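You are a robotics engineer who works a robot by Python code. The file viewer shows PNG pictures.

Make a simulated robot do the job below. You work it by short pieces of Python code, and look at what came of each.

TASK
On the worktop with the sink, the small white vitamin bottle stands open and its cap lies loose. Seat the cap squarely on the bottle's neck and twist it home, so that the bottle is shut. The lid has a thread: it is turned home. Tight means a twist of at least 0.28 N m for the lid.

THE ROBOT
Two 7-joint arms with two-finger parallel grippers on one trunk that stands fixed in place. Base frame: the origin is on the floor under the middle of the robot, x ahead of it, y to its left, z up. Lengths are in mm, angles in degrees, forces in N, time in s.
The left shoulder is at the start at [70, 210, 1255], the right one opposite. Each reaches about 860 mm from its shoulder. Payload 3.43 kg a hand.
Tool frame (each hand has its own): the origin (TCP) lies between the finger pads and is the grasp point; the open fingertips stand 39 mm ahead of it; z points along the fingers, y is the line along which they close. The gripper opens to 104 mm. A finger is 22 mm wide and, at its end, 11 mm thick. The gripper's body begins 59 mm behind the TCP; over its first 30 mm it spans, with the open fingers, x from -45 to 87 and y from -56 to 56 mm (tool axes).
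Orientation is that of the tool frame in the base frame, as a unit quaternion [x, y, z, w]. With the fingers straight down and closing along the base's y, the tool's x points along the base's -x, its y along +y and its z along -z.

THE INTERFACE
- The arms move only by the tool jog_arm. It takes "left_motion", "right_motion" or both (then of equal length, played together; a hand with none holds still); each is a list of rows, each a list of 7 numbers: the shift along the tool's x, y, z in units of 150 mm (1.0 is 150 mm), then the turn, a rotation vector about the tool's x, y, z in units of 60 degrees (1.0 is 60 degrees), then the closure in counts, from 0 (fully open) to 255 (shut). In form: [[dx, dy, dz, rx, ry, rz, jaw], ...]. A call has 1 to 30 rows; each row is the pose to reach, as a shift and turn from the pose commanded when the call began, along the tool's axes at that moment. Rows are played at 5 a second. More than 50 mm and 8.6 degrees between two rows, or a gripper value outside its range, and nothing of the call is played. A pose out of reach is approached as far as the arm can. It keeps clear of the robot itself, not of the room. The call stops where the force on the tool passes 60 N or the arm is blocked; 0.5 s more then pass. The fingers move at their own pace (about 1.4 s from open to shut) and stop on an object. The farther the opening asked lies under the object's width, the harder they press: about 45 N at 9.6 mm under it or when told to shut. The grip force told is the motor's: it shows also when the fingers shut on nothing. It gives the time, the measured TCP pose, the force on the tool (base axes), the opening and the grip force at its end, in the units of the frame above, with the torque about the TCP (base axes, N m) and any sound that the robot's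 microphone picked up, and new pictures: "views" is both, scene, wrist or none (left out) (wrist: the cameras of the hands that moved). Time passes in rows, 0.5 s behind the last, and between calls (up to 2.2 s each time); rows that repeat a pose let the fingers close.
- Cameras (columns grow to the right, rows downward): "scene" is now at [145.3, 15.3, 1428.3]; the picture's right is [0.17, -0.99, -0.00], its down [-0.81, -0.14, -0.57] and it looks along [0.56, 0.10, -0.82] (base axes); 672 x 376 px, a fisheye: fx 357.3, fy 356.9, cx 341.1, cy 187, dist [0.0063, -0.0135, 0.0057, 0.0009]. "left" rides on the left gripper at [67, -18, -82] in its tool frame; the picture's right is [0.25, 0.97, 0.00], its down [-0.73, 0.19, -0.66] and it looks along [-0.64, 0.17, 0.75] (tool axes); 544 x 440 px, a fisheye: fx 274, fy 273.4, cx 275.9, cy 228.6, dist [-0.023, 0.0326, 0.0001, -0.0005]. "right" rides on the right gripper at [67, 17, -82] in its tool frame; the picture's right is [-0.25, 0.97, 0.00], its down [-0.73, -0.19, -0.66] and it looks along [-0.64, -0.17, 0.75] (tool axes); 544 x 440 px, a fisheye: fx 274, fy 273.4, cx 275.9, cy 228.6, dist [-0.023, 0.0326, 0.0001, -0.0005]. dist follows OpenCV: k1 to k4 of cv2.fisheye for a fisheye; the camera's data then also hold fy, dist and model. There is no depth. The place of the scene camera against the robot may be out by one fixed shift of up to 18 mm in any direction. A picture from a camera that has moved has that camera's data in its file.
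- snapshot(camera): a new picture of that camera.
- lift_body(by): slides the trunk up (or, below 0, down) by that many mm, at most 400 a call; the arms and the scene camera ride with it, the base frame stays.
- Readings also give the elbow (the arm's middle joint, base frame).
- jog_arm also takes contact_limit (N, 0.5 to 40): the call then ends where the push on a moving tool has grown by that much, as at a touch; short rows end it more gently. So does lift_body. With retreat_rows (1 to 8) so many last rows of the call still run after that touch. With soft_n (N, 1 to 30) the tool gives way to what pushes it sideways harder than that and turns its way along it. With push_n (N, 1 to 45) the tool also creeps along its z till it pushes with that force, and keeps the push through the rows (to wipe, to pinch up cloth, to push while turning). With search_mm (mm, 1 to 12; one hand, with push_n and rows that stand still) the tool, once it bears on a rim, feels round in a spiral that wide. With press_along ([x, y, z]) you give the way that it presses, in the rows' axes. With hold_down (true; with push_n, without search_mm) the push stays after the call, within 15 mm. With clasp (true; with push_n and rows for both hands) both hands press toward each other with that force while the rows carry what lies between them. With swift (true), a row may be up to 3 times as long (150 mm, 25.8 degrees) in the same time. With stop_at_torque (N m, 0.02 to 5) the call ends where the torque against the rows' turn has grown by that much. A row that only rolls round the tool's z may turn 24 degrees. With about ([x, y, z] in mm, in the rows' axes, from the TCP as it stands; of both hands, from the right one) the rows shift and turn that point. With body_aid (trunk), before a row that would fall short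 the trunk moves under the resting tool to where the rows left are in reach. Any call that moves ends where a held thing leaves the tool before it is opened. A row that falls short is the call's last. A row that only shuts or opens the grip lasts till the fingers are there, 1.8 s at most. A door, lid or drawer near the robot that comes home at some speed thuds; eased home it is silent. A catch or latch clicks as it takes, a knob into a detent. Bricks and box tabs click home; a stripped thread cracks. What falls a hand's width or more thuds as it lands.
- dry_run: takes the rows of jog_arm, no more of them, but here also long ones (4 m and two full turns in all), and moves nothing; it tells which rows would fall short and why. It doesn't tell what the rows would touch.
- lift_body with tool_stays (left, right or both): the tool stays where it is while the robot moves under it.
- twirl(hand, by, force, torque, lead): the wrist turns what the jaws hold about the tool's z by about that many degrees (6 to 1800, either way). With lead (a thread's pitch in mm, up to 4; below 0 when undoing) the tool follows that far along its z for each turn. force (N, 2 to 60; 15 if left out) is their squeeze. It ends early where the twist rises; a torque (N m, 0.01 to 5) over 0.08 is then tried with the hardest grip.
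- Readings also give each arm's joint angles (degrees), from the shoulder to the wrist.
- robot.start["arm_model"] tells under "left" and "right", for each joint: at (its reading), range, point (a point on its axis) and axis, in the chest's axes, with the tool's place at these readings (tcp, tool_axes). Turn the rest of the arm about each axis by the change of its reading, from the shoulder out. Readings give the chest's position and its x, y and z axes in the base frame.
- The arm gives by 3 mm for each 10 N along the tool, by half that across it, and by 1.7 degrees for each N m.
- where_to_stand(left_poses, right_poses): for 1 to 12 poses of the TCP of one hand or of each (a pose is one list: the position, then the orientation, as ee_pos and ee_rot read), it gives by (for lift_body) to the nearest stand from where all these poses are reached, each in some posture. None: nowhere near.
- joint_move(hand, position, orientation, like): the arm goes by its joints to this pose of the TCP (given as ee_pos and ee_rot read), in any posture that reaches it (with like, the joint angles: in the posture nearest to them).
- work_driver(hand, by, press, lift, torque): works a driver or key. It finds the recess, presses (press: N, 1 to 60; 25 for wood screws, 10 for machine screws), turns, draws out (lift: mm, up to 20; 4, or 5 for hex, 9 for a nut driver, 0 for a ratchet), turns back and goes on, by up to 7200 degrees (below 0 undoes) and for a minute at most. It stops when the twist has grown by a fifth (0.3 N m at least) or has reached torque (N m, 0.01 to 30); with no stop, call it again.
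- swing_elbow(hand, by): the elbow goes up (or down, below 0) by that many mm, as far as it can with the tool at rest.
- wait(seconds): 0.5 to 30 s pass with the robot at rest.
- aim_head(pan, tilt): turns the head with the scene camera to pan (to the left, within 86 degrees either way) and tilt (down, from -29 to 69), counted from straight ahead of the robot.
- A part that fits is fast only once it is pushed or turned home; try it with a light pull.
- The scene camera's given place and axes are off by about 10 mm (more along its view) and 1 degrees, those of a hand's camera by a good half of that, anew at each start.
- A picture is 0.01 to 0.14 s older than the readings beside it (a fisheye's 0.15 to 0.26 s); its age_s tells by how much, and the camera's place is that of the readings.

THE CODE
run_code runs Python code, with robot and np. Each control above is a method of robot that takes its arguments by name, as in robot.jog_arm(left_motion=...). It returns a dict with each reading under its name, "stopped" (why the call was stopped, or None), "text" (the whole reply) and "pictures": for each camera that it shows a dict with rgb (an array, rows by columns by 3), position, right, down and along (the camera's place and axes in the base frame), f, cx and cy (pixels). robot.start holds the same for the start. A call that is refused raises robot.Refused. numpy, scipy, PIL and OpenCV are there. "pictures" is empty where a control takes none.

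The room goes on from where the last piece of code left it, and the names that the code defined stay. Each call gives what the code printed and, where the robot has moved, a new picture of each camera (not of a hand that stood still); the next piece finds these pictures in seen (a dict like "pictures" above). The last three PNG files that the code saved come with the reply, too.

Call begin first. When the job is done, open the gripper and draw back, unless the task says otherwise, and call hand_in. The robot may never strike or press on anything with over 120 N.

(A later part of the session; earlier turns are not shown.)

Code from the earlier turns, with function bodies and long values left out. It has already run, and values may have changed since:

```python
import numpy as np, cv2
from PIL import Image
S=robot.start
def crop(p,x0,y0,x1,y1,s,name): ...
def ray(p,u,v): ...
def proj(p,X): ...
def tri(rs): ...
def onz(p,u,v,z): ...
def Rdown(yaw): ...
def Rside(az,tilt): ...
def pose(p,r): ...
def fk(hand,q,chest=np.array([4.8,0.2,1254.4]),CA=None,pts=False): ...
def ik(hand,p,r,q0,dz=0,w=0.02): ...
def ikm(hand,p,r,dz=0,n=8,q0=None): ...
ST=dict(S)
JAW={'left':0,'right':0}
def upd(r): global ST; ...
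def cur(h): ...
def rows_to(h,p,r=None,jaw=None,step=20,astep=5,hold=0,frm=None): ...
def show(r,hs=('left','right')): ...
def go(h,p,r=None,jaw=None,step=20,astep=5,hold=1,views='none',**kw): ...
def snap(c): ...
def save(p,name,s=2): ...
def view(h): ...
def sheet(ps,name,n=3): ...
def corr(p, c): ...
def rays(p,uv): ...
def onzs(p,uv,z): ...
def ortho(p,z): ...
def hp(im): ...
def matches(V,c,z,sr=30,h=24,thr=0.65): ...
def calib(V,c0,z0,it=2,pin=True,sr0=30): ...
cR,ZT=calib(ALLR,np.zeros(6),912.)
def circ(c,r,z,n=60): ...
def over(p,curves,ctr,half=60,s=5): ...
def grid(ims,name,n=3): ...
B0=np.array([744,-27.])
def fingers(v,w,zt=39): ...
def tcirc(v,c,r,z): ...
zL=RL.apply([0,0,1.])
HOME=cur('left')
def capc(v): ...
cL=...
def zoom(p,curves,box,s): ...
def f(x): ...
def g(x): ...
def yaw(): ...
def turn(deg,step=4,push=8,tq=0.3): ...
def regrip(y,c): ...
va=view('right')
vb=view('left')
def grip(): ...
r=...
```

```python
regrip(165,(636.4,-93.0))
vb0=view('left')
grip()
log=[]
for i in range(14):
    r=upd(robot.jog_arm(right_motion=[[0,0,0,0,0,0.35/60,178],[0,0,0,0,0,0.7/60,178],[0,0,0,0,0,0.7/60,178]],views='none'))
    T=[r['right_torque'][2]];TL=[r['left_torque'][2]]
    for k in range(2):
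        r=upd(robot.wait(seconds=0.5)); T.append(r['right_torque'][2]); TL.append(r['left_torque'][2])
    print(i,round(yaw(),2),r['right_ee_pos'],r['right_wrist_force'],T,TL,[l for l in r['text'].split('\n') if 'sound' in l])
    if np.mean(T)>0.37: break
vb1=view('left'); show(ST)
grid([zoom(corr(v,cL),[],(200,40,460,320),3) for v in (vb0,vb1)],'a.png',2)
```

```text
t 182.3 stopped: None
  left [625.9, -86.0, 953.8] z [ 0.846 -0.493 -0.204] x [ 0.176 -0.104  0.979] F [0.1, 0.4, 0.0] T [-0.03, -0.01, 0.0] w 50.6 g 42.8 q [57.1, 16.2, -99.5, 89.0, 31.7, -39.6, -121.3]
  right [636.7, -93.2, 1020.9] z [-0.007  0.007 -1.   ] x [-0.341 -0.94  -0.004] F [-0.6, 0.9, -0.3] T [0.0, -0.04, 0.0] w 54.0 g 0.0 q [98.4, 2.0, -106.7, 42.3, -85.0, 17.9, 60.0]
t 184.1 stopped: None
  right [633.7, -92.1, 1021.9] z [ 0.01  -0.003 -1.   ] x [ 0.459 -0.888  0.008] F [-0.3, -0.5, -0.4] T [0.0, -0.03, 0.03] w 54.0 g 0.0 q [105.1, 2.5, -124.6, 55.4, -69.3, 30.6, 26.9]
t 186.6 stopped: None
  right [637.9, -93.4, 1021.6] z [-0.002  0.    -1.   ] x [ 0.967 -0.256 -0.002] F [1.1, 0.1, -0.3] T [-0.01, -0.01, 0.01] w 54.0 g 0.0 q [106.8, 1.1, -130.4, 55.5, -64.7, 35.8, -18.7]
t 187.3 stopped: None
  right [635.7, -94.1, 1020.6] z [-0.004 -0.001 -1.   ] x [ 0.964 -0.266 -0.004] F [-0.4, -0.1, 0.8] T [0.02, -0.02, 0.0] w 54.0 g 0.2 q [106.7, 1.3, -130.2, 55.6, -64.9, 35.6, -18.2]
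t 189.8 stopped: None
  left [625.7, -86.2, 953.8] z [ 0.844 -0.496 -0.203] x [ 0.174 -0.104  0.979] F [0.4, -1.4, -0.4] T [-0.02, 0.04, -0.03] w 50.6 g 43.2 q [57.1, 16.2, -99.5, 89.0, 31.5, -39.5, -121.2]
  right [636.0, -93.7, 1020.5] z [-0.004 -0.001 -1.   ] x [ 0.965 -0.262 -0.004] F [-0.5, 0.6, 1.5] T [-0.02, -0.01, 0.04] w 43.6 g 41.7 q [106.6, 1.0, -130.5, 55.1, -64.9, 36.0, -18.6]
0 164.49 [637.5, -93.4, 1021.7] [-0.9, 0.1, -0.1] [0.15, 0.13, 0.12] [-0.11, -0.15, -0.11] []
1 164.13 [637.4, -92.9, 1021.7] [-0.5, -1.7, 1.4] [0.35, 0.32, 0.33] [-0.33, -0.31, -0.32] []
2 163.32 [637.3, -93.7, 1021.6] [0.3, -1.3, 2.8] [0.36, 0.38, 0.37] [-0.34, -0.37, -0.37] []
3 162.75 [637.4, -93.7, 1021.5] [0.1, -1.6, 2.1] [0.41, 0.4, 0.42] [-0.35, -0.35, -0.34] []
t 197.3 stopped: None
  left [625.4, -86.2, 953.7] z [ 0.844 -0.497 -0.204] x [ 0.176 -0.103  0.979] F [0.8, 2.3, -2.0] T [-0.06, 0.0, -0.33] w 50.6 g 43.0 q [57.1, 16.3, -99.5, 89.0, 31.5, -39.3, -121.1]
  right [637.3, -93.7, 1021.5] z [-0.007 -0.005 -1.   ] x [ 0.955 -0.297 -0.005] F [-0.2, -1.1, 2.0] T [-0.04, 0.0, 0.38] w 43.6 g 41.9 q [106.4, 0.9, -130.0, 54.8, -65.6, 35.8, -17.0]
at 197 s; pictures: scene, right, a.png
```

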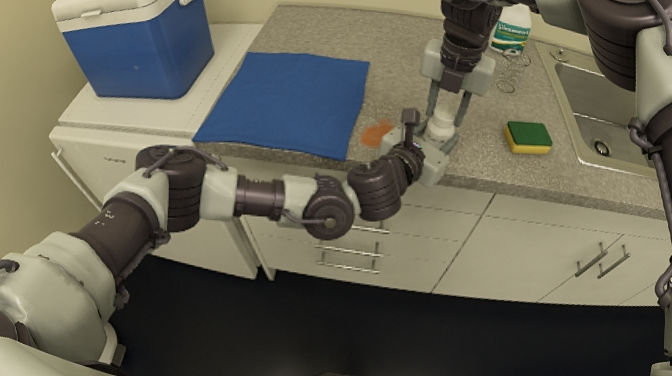

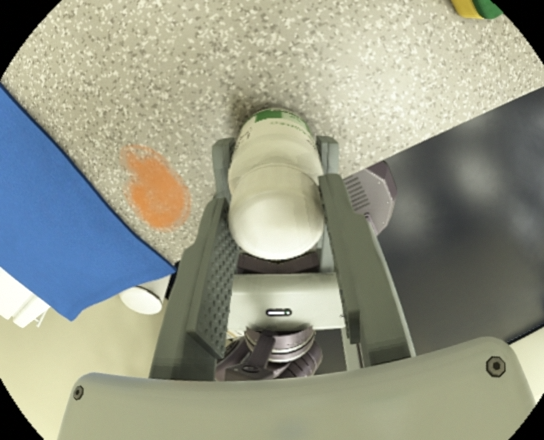

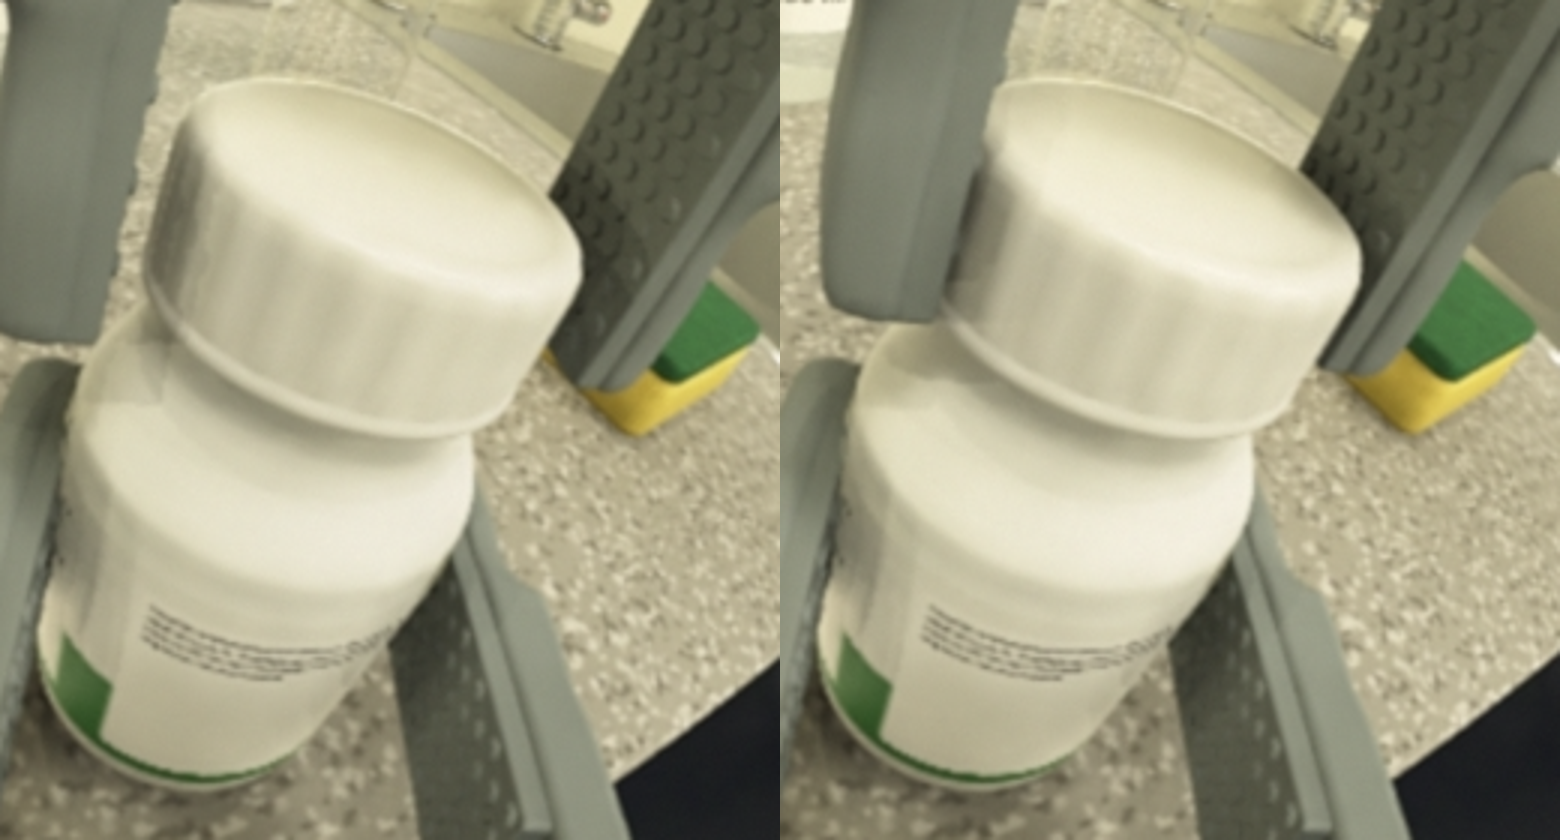

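```python
r=upd(robot.jog_arm(right_motion=[[0,0,0,0,0,0.3/60,178],[0,0,0,0,0,0.6/60,178],[0,0,0,0,0,0.6/60,178]],views='none'))
for k in range(3):
    r=upd(robot.wait(seconds=0.5)); print(round(yaw(),2),r['right_torque'],r['left_torque'])
print(r['text'][-300:])
r=upd(robot.jog_arm(right_motion=[[0,0,-d/150,0,0,0,178] for d in (1,2,3,3.5,3.5,3.5)],views='none')); show(r); print(r.get('right_mean force'),r.get('left_mean force'))
r=upd(robot.jog_arm(right_motion=[[0,0,d/150,0,0,0,178] for d in (1,2,3,3)],views='none')); show(r)
r=upd(robot.jog_arm(right_motion=[[0,0,0,0,0,0,115]]*3,views='none')); JAW['right']=115; show(r)
r=go('right',cur('right')[0]+[0,0,55],None,step=6,contact_limit=6)
r=go('right',(600,-290,1110),Rdown(90),step=15,astep=8)
vb=view('left'); save(vb,'a.png',2)
```

```text
161.94 [0.0, 0.02, 0.36] [-0.08, -0.02, -0.37]
161.94 [-0.02, 0.0, 0.38] [-0.07, -0.03, -0.4]
161.94 [-0.02, 0.06, 0.41] [-0.06, 0.0, -0.39]
pper_force: 42.1
right_joint angles: [106.4, 0.9, -129.8, 54.7, -65.9, 35.6, -16.3]
right_elbow: [413.6, -190.0, 1340.6]
trunk travel left (down, up): [-756.0, 184.0]
chest position: [6.0, 0.3, 1262.4]
chest axes: [[1.0, 0.0, -0.0047], [0.0, 1.0, 0.0], [0.0047, 0.0, 1.0]]
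head pan, tilt: [9.8, 54.9]
t 200.7 stopped: None
  left [624.9, -87.1, 954.9] z [ 0.842 -0.5   -0.202] x [ 0.175 -0.101  0.979] F [1.3, 0.7, 3.3] T [-0.07, 0.01, -0.4] w 50.6 g 43.1 q [57.1, 16.4, -99.5, 89.2, 31.5, -39.3, -121.1]
  right [636.8, -93.5, 1022.5] z [-0.007 -0.005 -1.   ] x [ 0.951 -0.31  -0.005] F [-0.4, -1.6, -4.1] T [-0.1, -0.01, 0.39] w 43.6 g 42.3 q [106.5, 0.9, -129.8, 54.8, -66.0, 35.6, -16.3]
[-0.12, -1.55, -3.74] [0.19, 1.44, 2.22]
t 201.8 stopped: None
  left [625.8, -87.1, 953.3] z [ 0.842 -0.501 -0.2  ] x [ 0.172 -0.101  0.98 ] F [0.4, 0.8, -0.8] T [-0.07, -0.04, -0.39] w 50.6 g 42.7 q [57.0, 16.3, -99.6, 89.1, 31.7, -39.2, -121.2]
  right [636.1, -93.9, 1022.1] z [-0.005 -0.003 -1.   ] x [ 0.951 -0.31  -0.003] F [0.0, -2.2, -0.1] T [-0.03, 0.0, 0.39] w 43.6 g 41.8 q [106.4, 1.1, -129.6, 55.1, -65.9, 35.2, -16.1]
t 202.8 stopped: None
  left [625.8, -87.8, 954.6] z [ 0.846 -0.492 -0.204] x [ 0.176 -0.103  0.979] F [0.1, -0.7, 0.5] T [-0.03, -0.01, 0.04] w 50.6 g 42.6 q [56.9, 16.0, -99.5, 89.0, 32.1, -40.0, -121.5]
  right [635.6, -91.8, 1020.9] z [-0.005 -0.003 -1.   ] x [ 0.948 -0.318 -0.003] F [-0.1, -1.2, -0.5] T [-0.01, -0.02, -0.02] w 57.3 g 0.0 q [106.3, 0.9, -129.5, 54.8, -66.0, 35.3, -15.7]
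t 205.6 stopped: None
  right [636.7, -93.3, 1077.1] z [-0.005 -0.003 -1.   ] x [ 0.949 -0.316 -0.003] F [-0.2, 0.7, -0.6] T [-0.01, -0.02, 0.01] w 57.3 g 0.0 q [111.8, -0.4, -130.7, 53.0, -69.8, 41.3, -18.6]
t 209.0 stopped: None
  right [597.9, -293.9, 1107.5] z [ 0.004  0.007 -1.   ] x [ 0.003 -1.    -0.007] F [-0.9, -0.4, 1.3] T [-0.02, -0.02, -0.02] w 57.3 g 0.1 q [118.8, 28.0, -126.7, 70.1, -77.4, 31.1, 37.3]
at 210 s; pictures: scene, right, a.png
```

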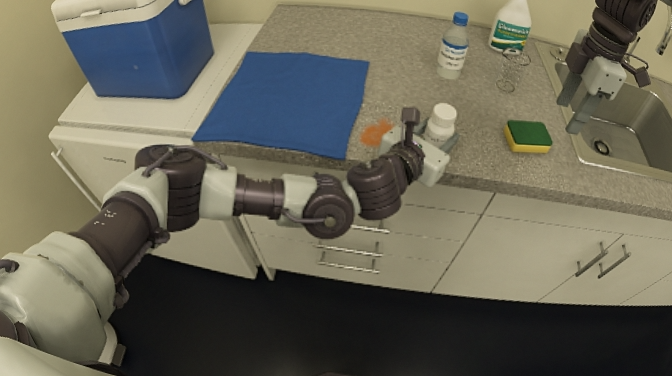

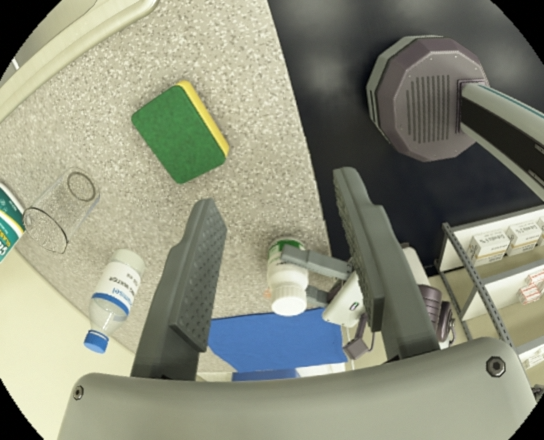

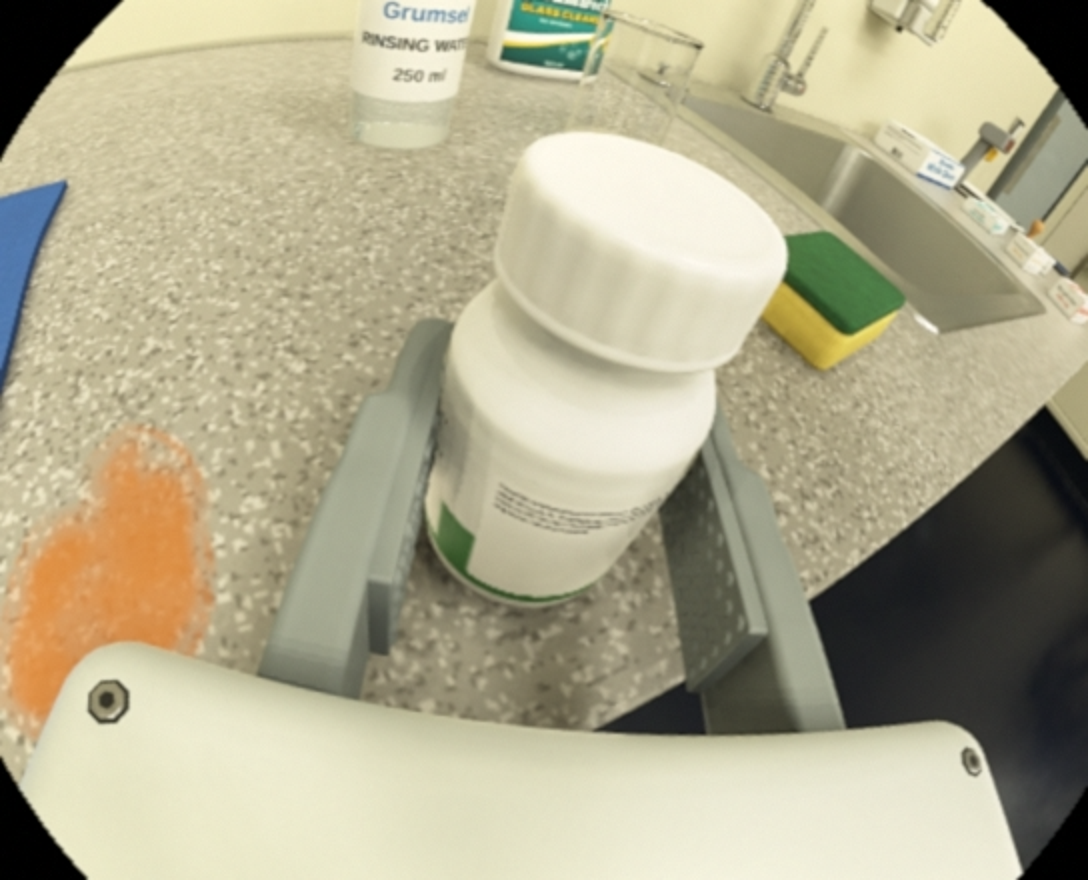

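```python
r=go('left',cur('left')[0]+[0,0,18],HOME[1],step=4,hold=1)
r=go('left',HOME[0]+[0,0,18],HOME[1],step=8,hold=2)
r=go('left',HOME[0]+[0,0,6],HOME[1],step=4,hold=2)
r=go('left',HOME[0]+[0,0,-5],HOME[1],step=0.7,hold=0,contact_limit=4)
```

```text
t 210.9 stopped: None
  left [626.3, -88.2, 972.0] z [ 0.852 -0.48  -0.21 ] x [ 0.182 -0.104  0.978] F [0.3, 0.3, -1.2] T [0.01, 0.01, -0.01] w 50.6 g 42.7 q [58.5, 16.7, -98.1, 92.1, 30.2, -43.2, -121.4]
t 214.6 stopped: None
  left [732.0, -17.7, 972.2] z [ 0.85  -0.485 -0.205] x [ 0.181 -0.097  0.979] F [-0.2, 0.0, -0.7] T [0.01, 0.04, -0.02] w 50.6 g 43.1 q [62.6, 19.5, -92.1, 73.4, 15.2, -23.8, -108.0]
t 215.7 stopped: None
  left [732.2, -19.6, 961.6] z [ 0.85  -0.484 -0.208] x [ 0.183 -0.098  0.978] F [-0.1, 0.0, -1.8] T [-0.01, 0.0, 0.0] w 50.6 g 42.5 q [61.6, 18.7, -92.5, 71.3, 16.3, -22.5, -108.4]
t 219.2 stopped: stopped in row 15 (left hand): the force on the tool changed by as much as was asked; the commanded pose now lies on the row's line, as far along as the tool got
  left [733.7, -20.4, 955.3] z [ 0.852 -0.482 -0.207] x [ 0.18  -0.103  0.978] F [-1.0, -0.4, 1.2] T [-0.05, -0.01, -0.01] w 50.6 g 42.8 q [61.2, 18.2, -92.7, 70.1, 16.7, -21.8, -108.7]
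at 219 s; pictures: scene, left
```

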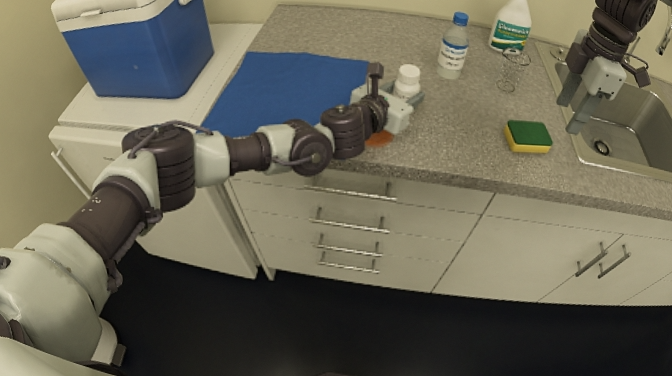

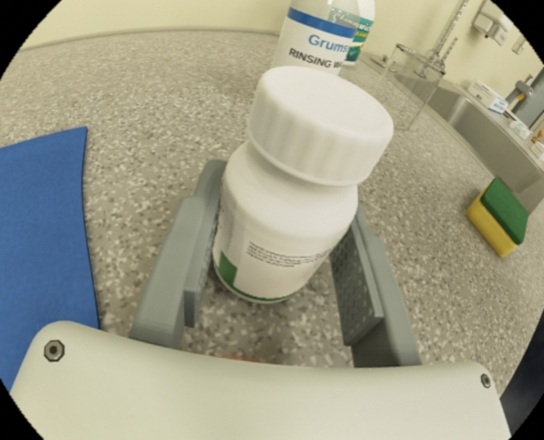

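```python
r=upd(robot.jog_arm(left_motion=[[0,0,0,0,0,0,j] for j in (140,125,110,80,40,40)],views='none')); JAW['left']=40; show(r,('left',))
r=go('left',cur('left')[0]-80*zL,None,step=6,contact_limit=5)
vf=view('left')
r=go('left',(570,110,1100),None,step=15,jaw=0)
r=go('right',(520,-290,1160),None,step=15,jaw=0,hold=3)
sc=snap('scene'); show(ST)
a=zoom(corr(vf,cL),[circ(B0,26,ZT+2),circ(B0,21.3,1013.5)],(190,20,390,240),4)
Image.fromarray(a).save('a.png')
Image.fromarray(np.vstack([np.array(Image.fromarray(p['rgb']).crop((180,0,600,180)).resize((1260,540),Image.BICUBIC)) for p in (S['pictures']['scene'],sc)])).save('b.png')
```

```text
t 221.1 stopped: None
  left [731.8, -20.3, 954.3] z [ 0.85  -0.481 -0.215] x [ 0.187 -0.107  0.977] F [-0.1, 0.5, 0.2] T [0.02, -0.04, 0.04] w 87.1 g 0.0 q [61.3, 18.2, -92.7, 70.2, 16.2, -22.1, -108.6]
t 224.8 stopped: None
  left [665.4, 19.1, 971.2] z [ 0.849 -0.482 -0.215] x [ 0.187 -0.106  0.977] F [0.3, -0.3, -0.1] T [-0.03, 0.0, 0.0] w 87.1 g 0.0 q [59.4, 30.3, -94.0, 92.5, 21.3, -31.2, -114.4]
t 228.7 stopped: None
  left [568.5, 110.2, 1098.2] z [ 0.85  -0.481 -0.215] x [ 0.188 -0.105  0.977] F [1.1, -0.6, 0.0] T [0.05, -0.03, 0.0] w 103.9 g 0.0 q [69.0, 54.9, -90.8, 128.0, 9.7, -43.8, -107.0]
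t 230.8 stopped: None
  right [519.6, -291.3, 1159.6] z [ 0.001  0.007 -1.   ] x [-0.006 -1.    -0.007] F [0.3, 0.9, 0.9] T [-0.01, -0.04, -0.02] w 103.6 g 0.1 q [132.6, 36.5, -127.9, 94.0, -77.7, 32.3, 50.2]
t 230.8 stopped: None
  left [570.3, 111.5, 1098.7] z [ 0.85  -0.481 -0.215] x [ 0.188 -0.105  0.977] F [0.1, 0.4, 0.2] T [0.01, -0.01, 0.03] w 103.9 g 0.2 q [69.0, 54.8, -90.8, 127.9, 9.7, -43.8, -106.9]
  right [519.6, -291.3, 1159.6] z [ 0.001  0.007 -1.   ] x [-0.006 -1.    -0.007] F [0.3, 0.9, 0.9] T [-0.01, -0.04, -0.02] w 103.6 g 0.1 q [132.6, 36.5, -127.9, 94.0, -77.7, 32.3, 50.2]
at 231 s; pictures: scene, right, left, a.png, b.png
```

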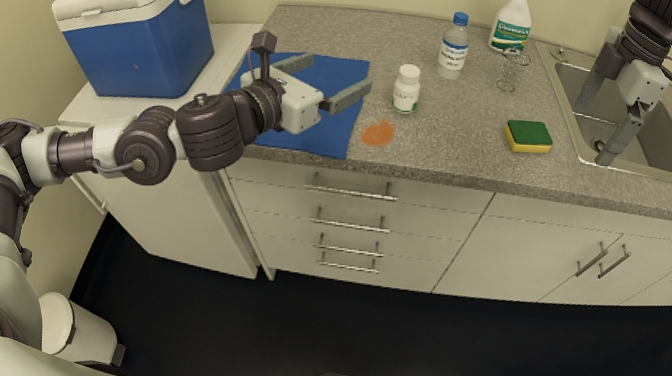

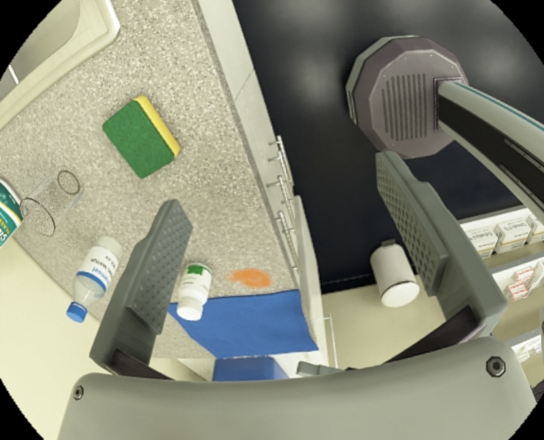

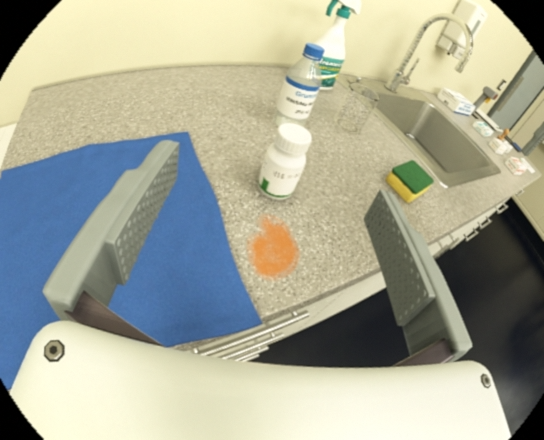

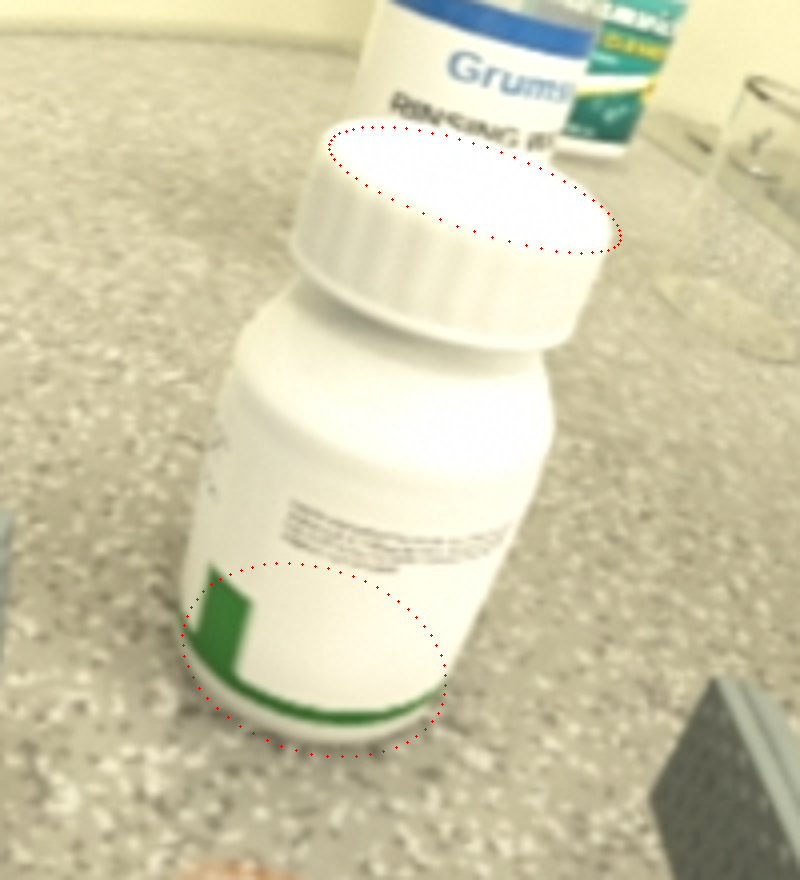

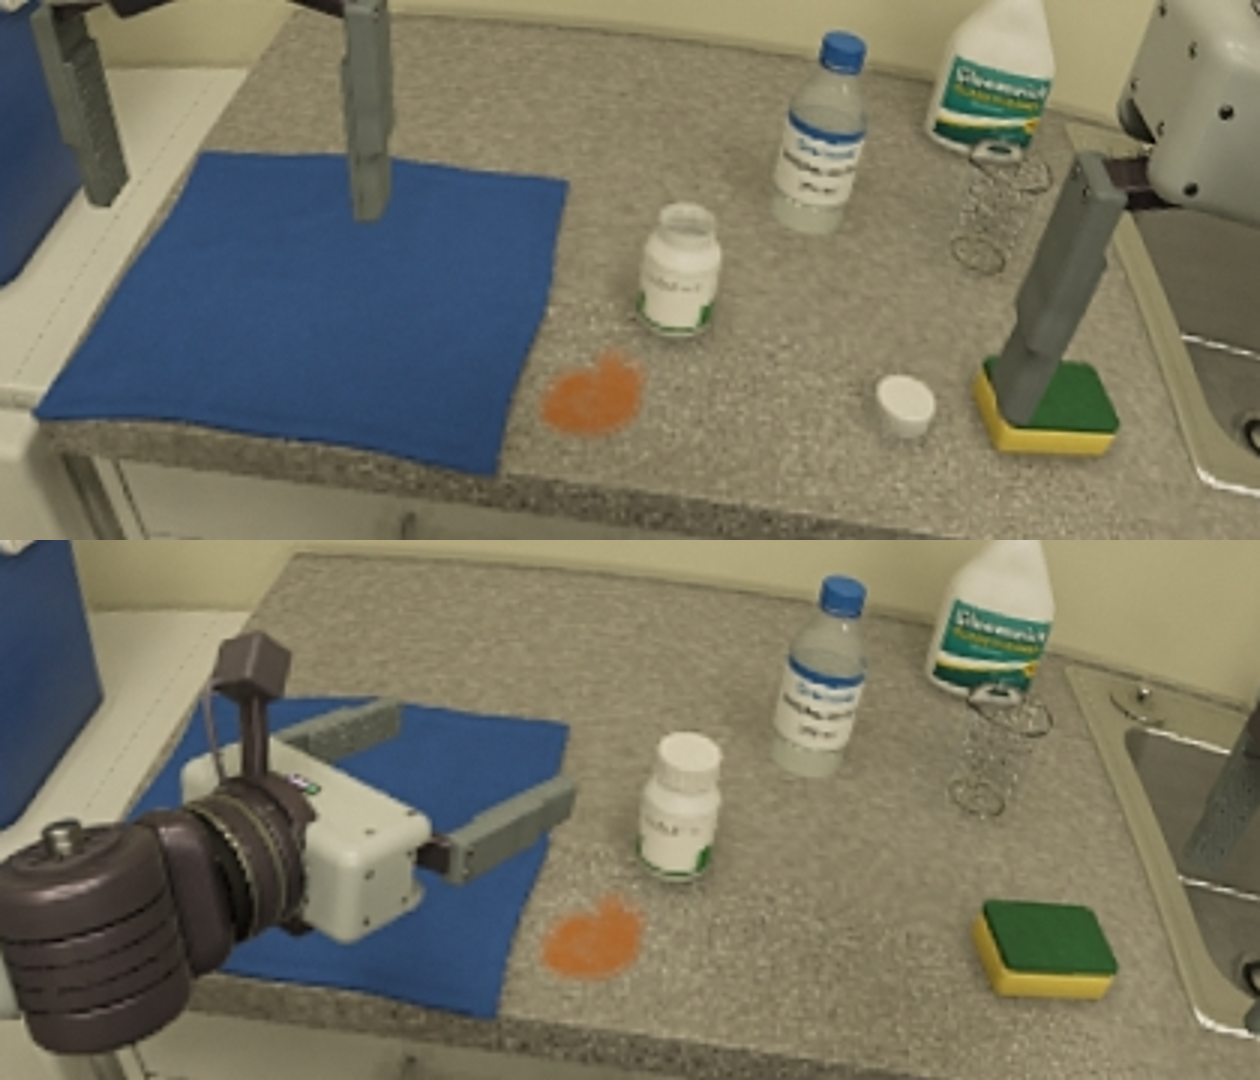

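Request:
hand_in()

```text
Handed in.
```

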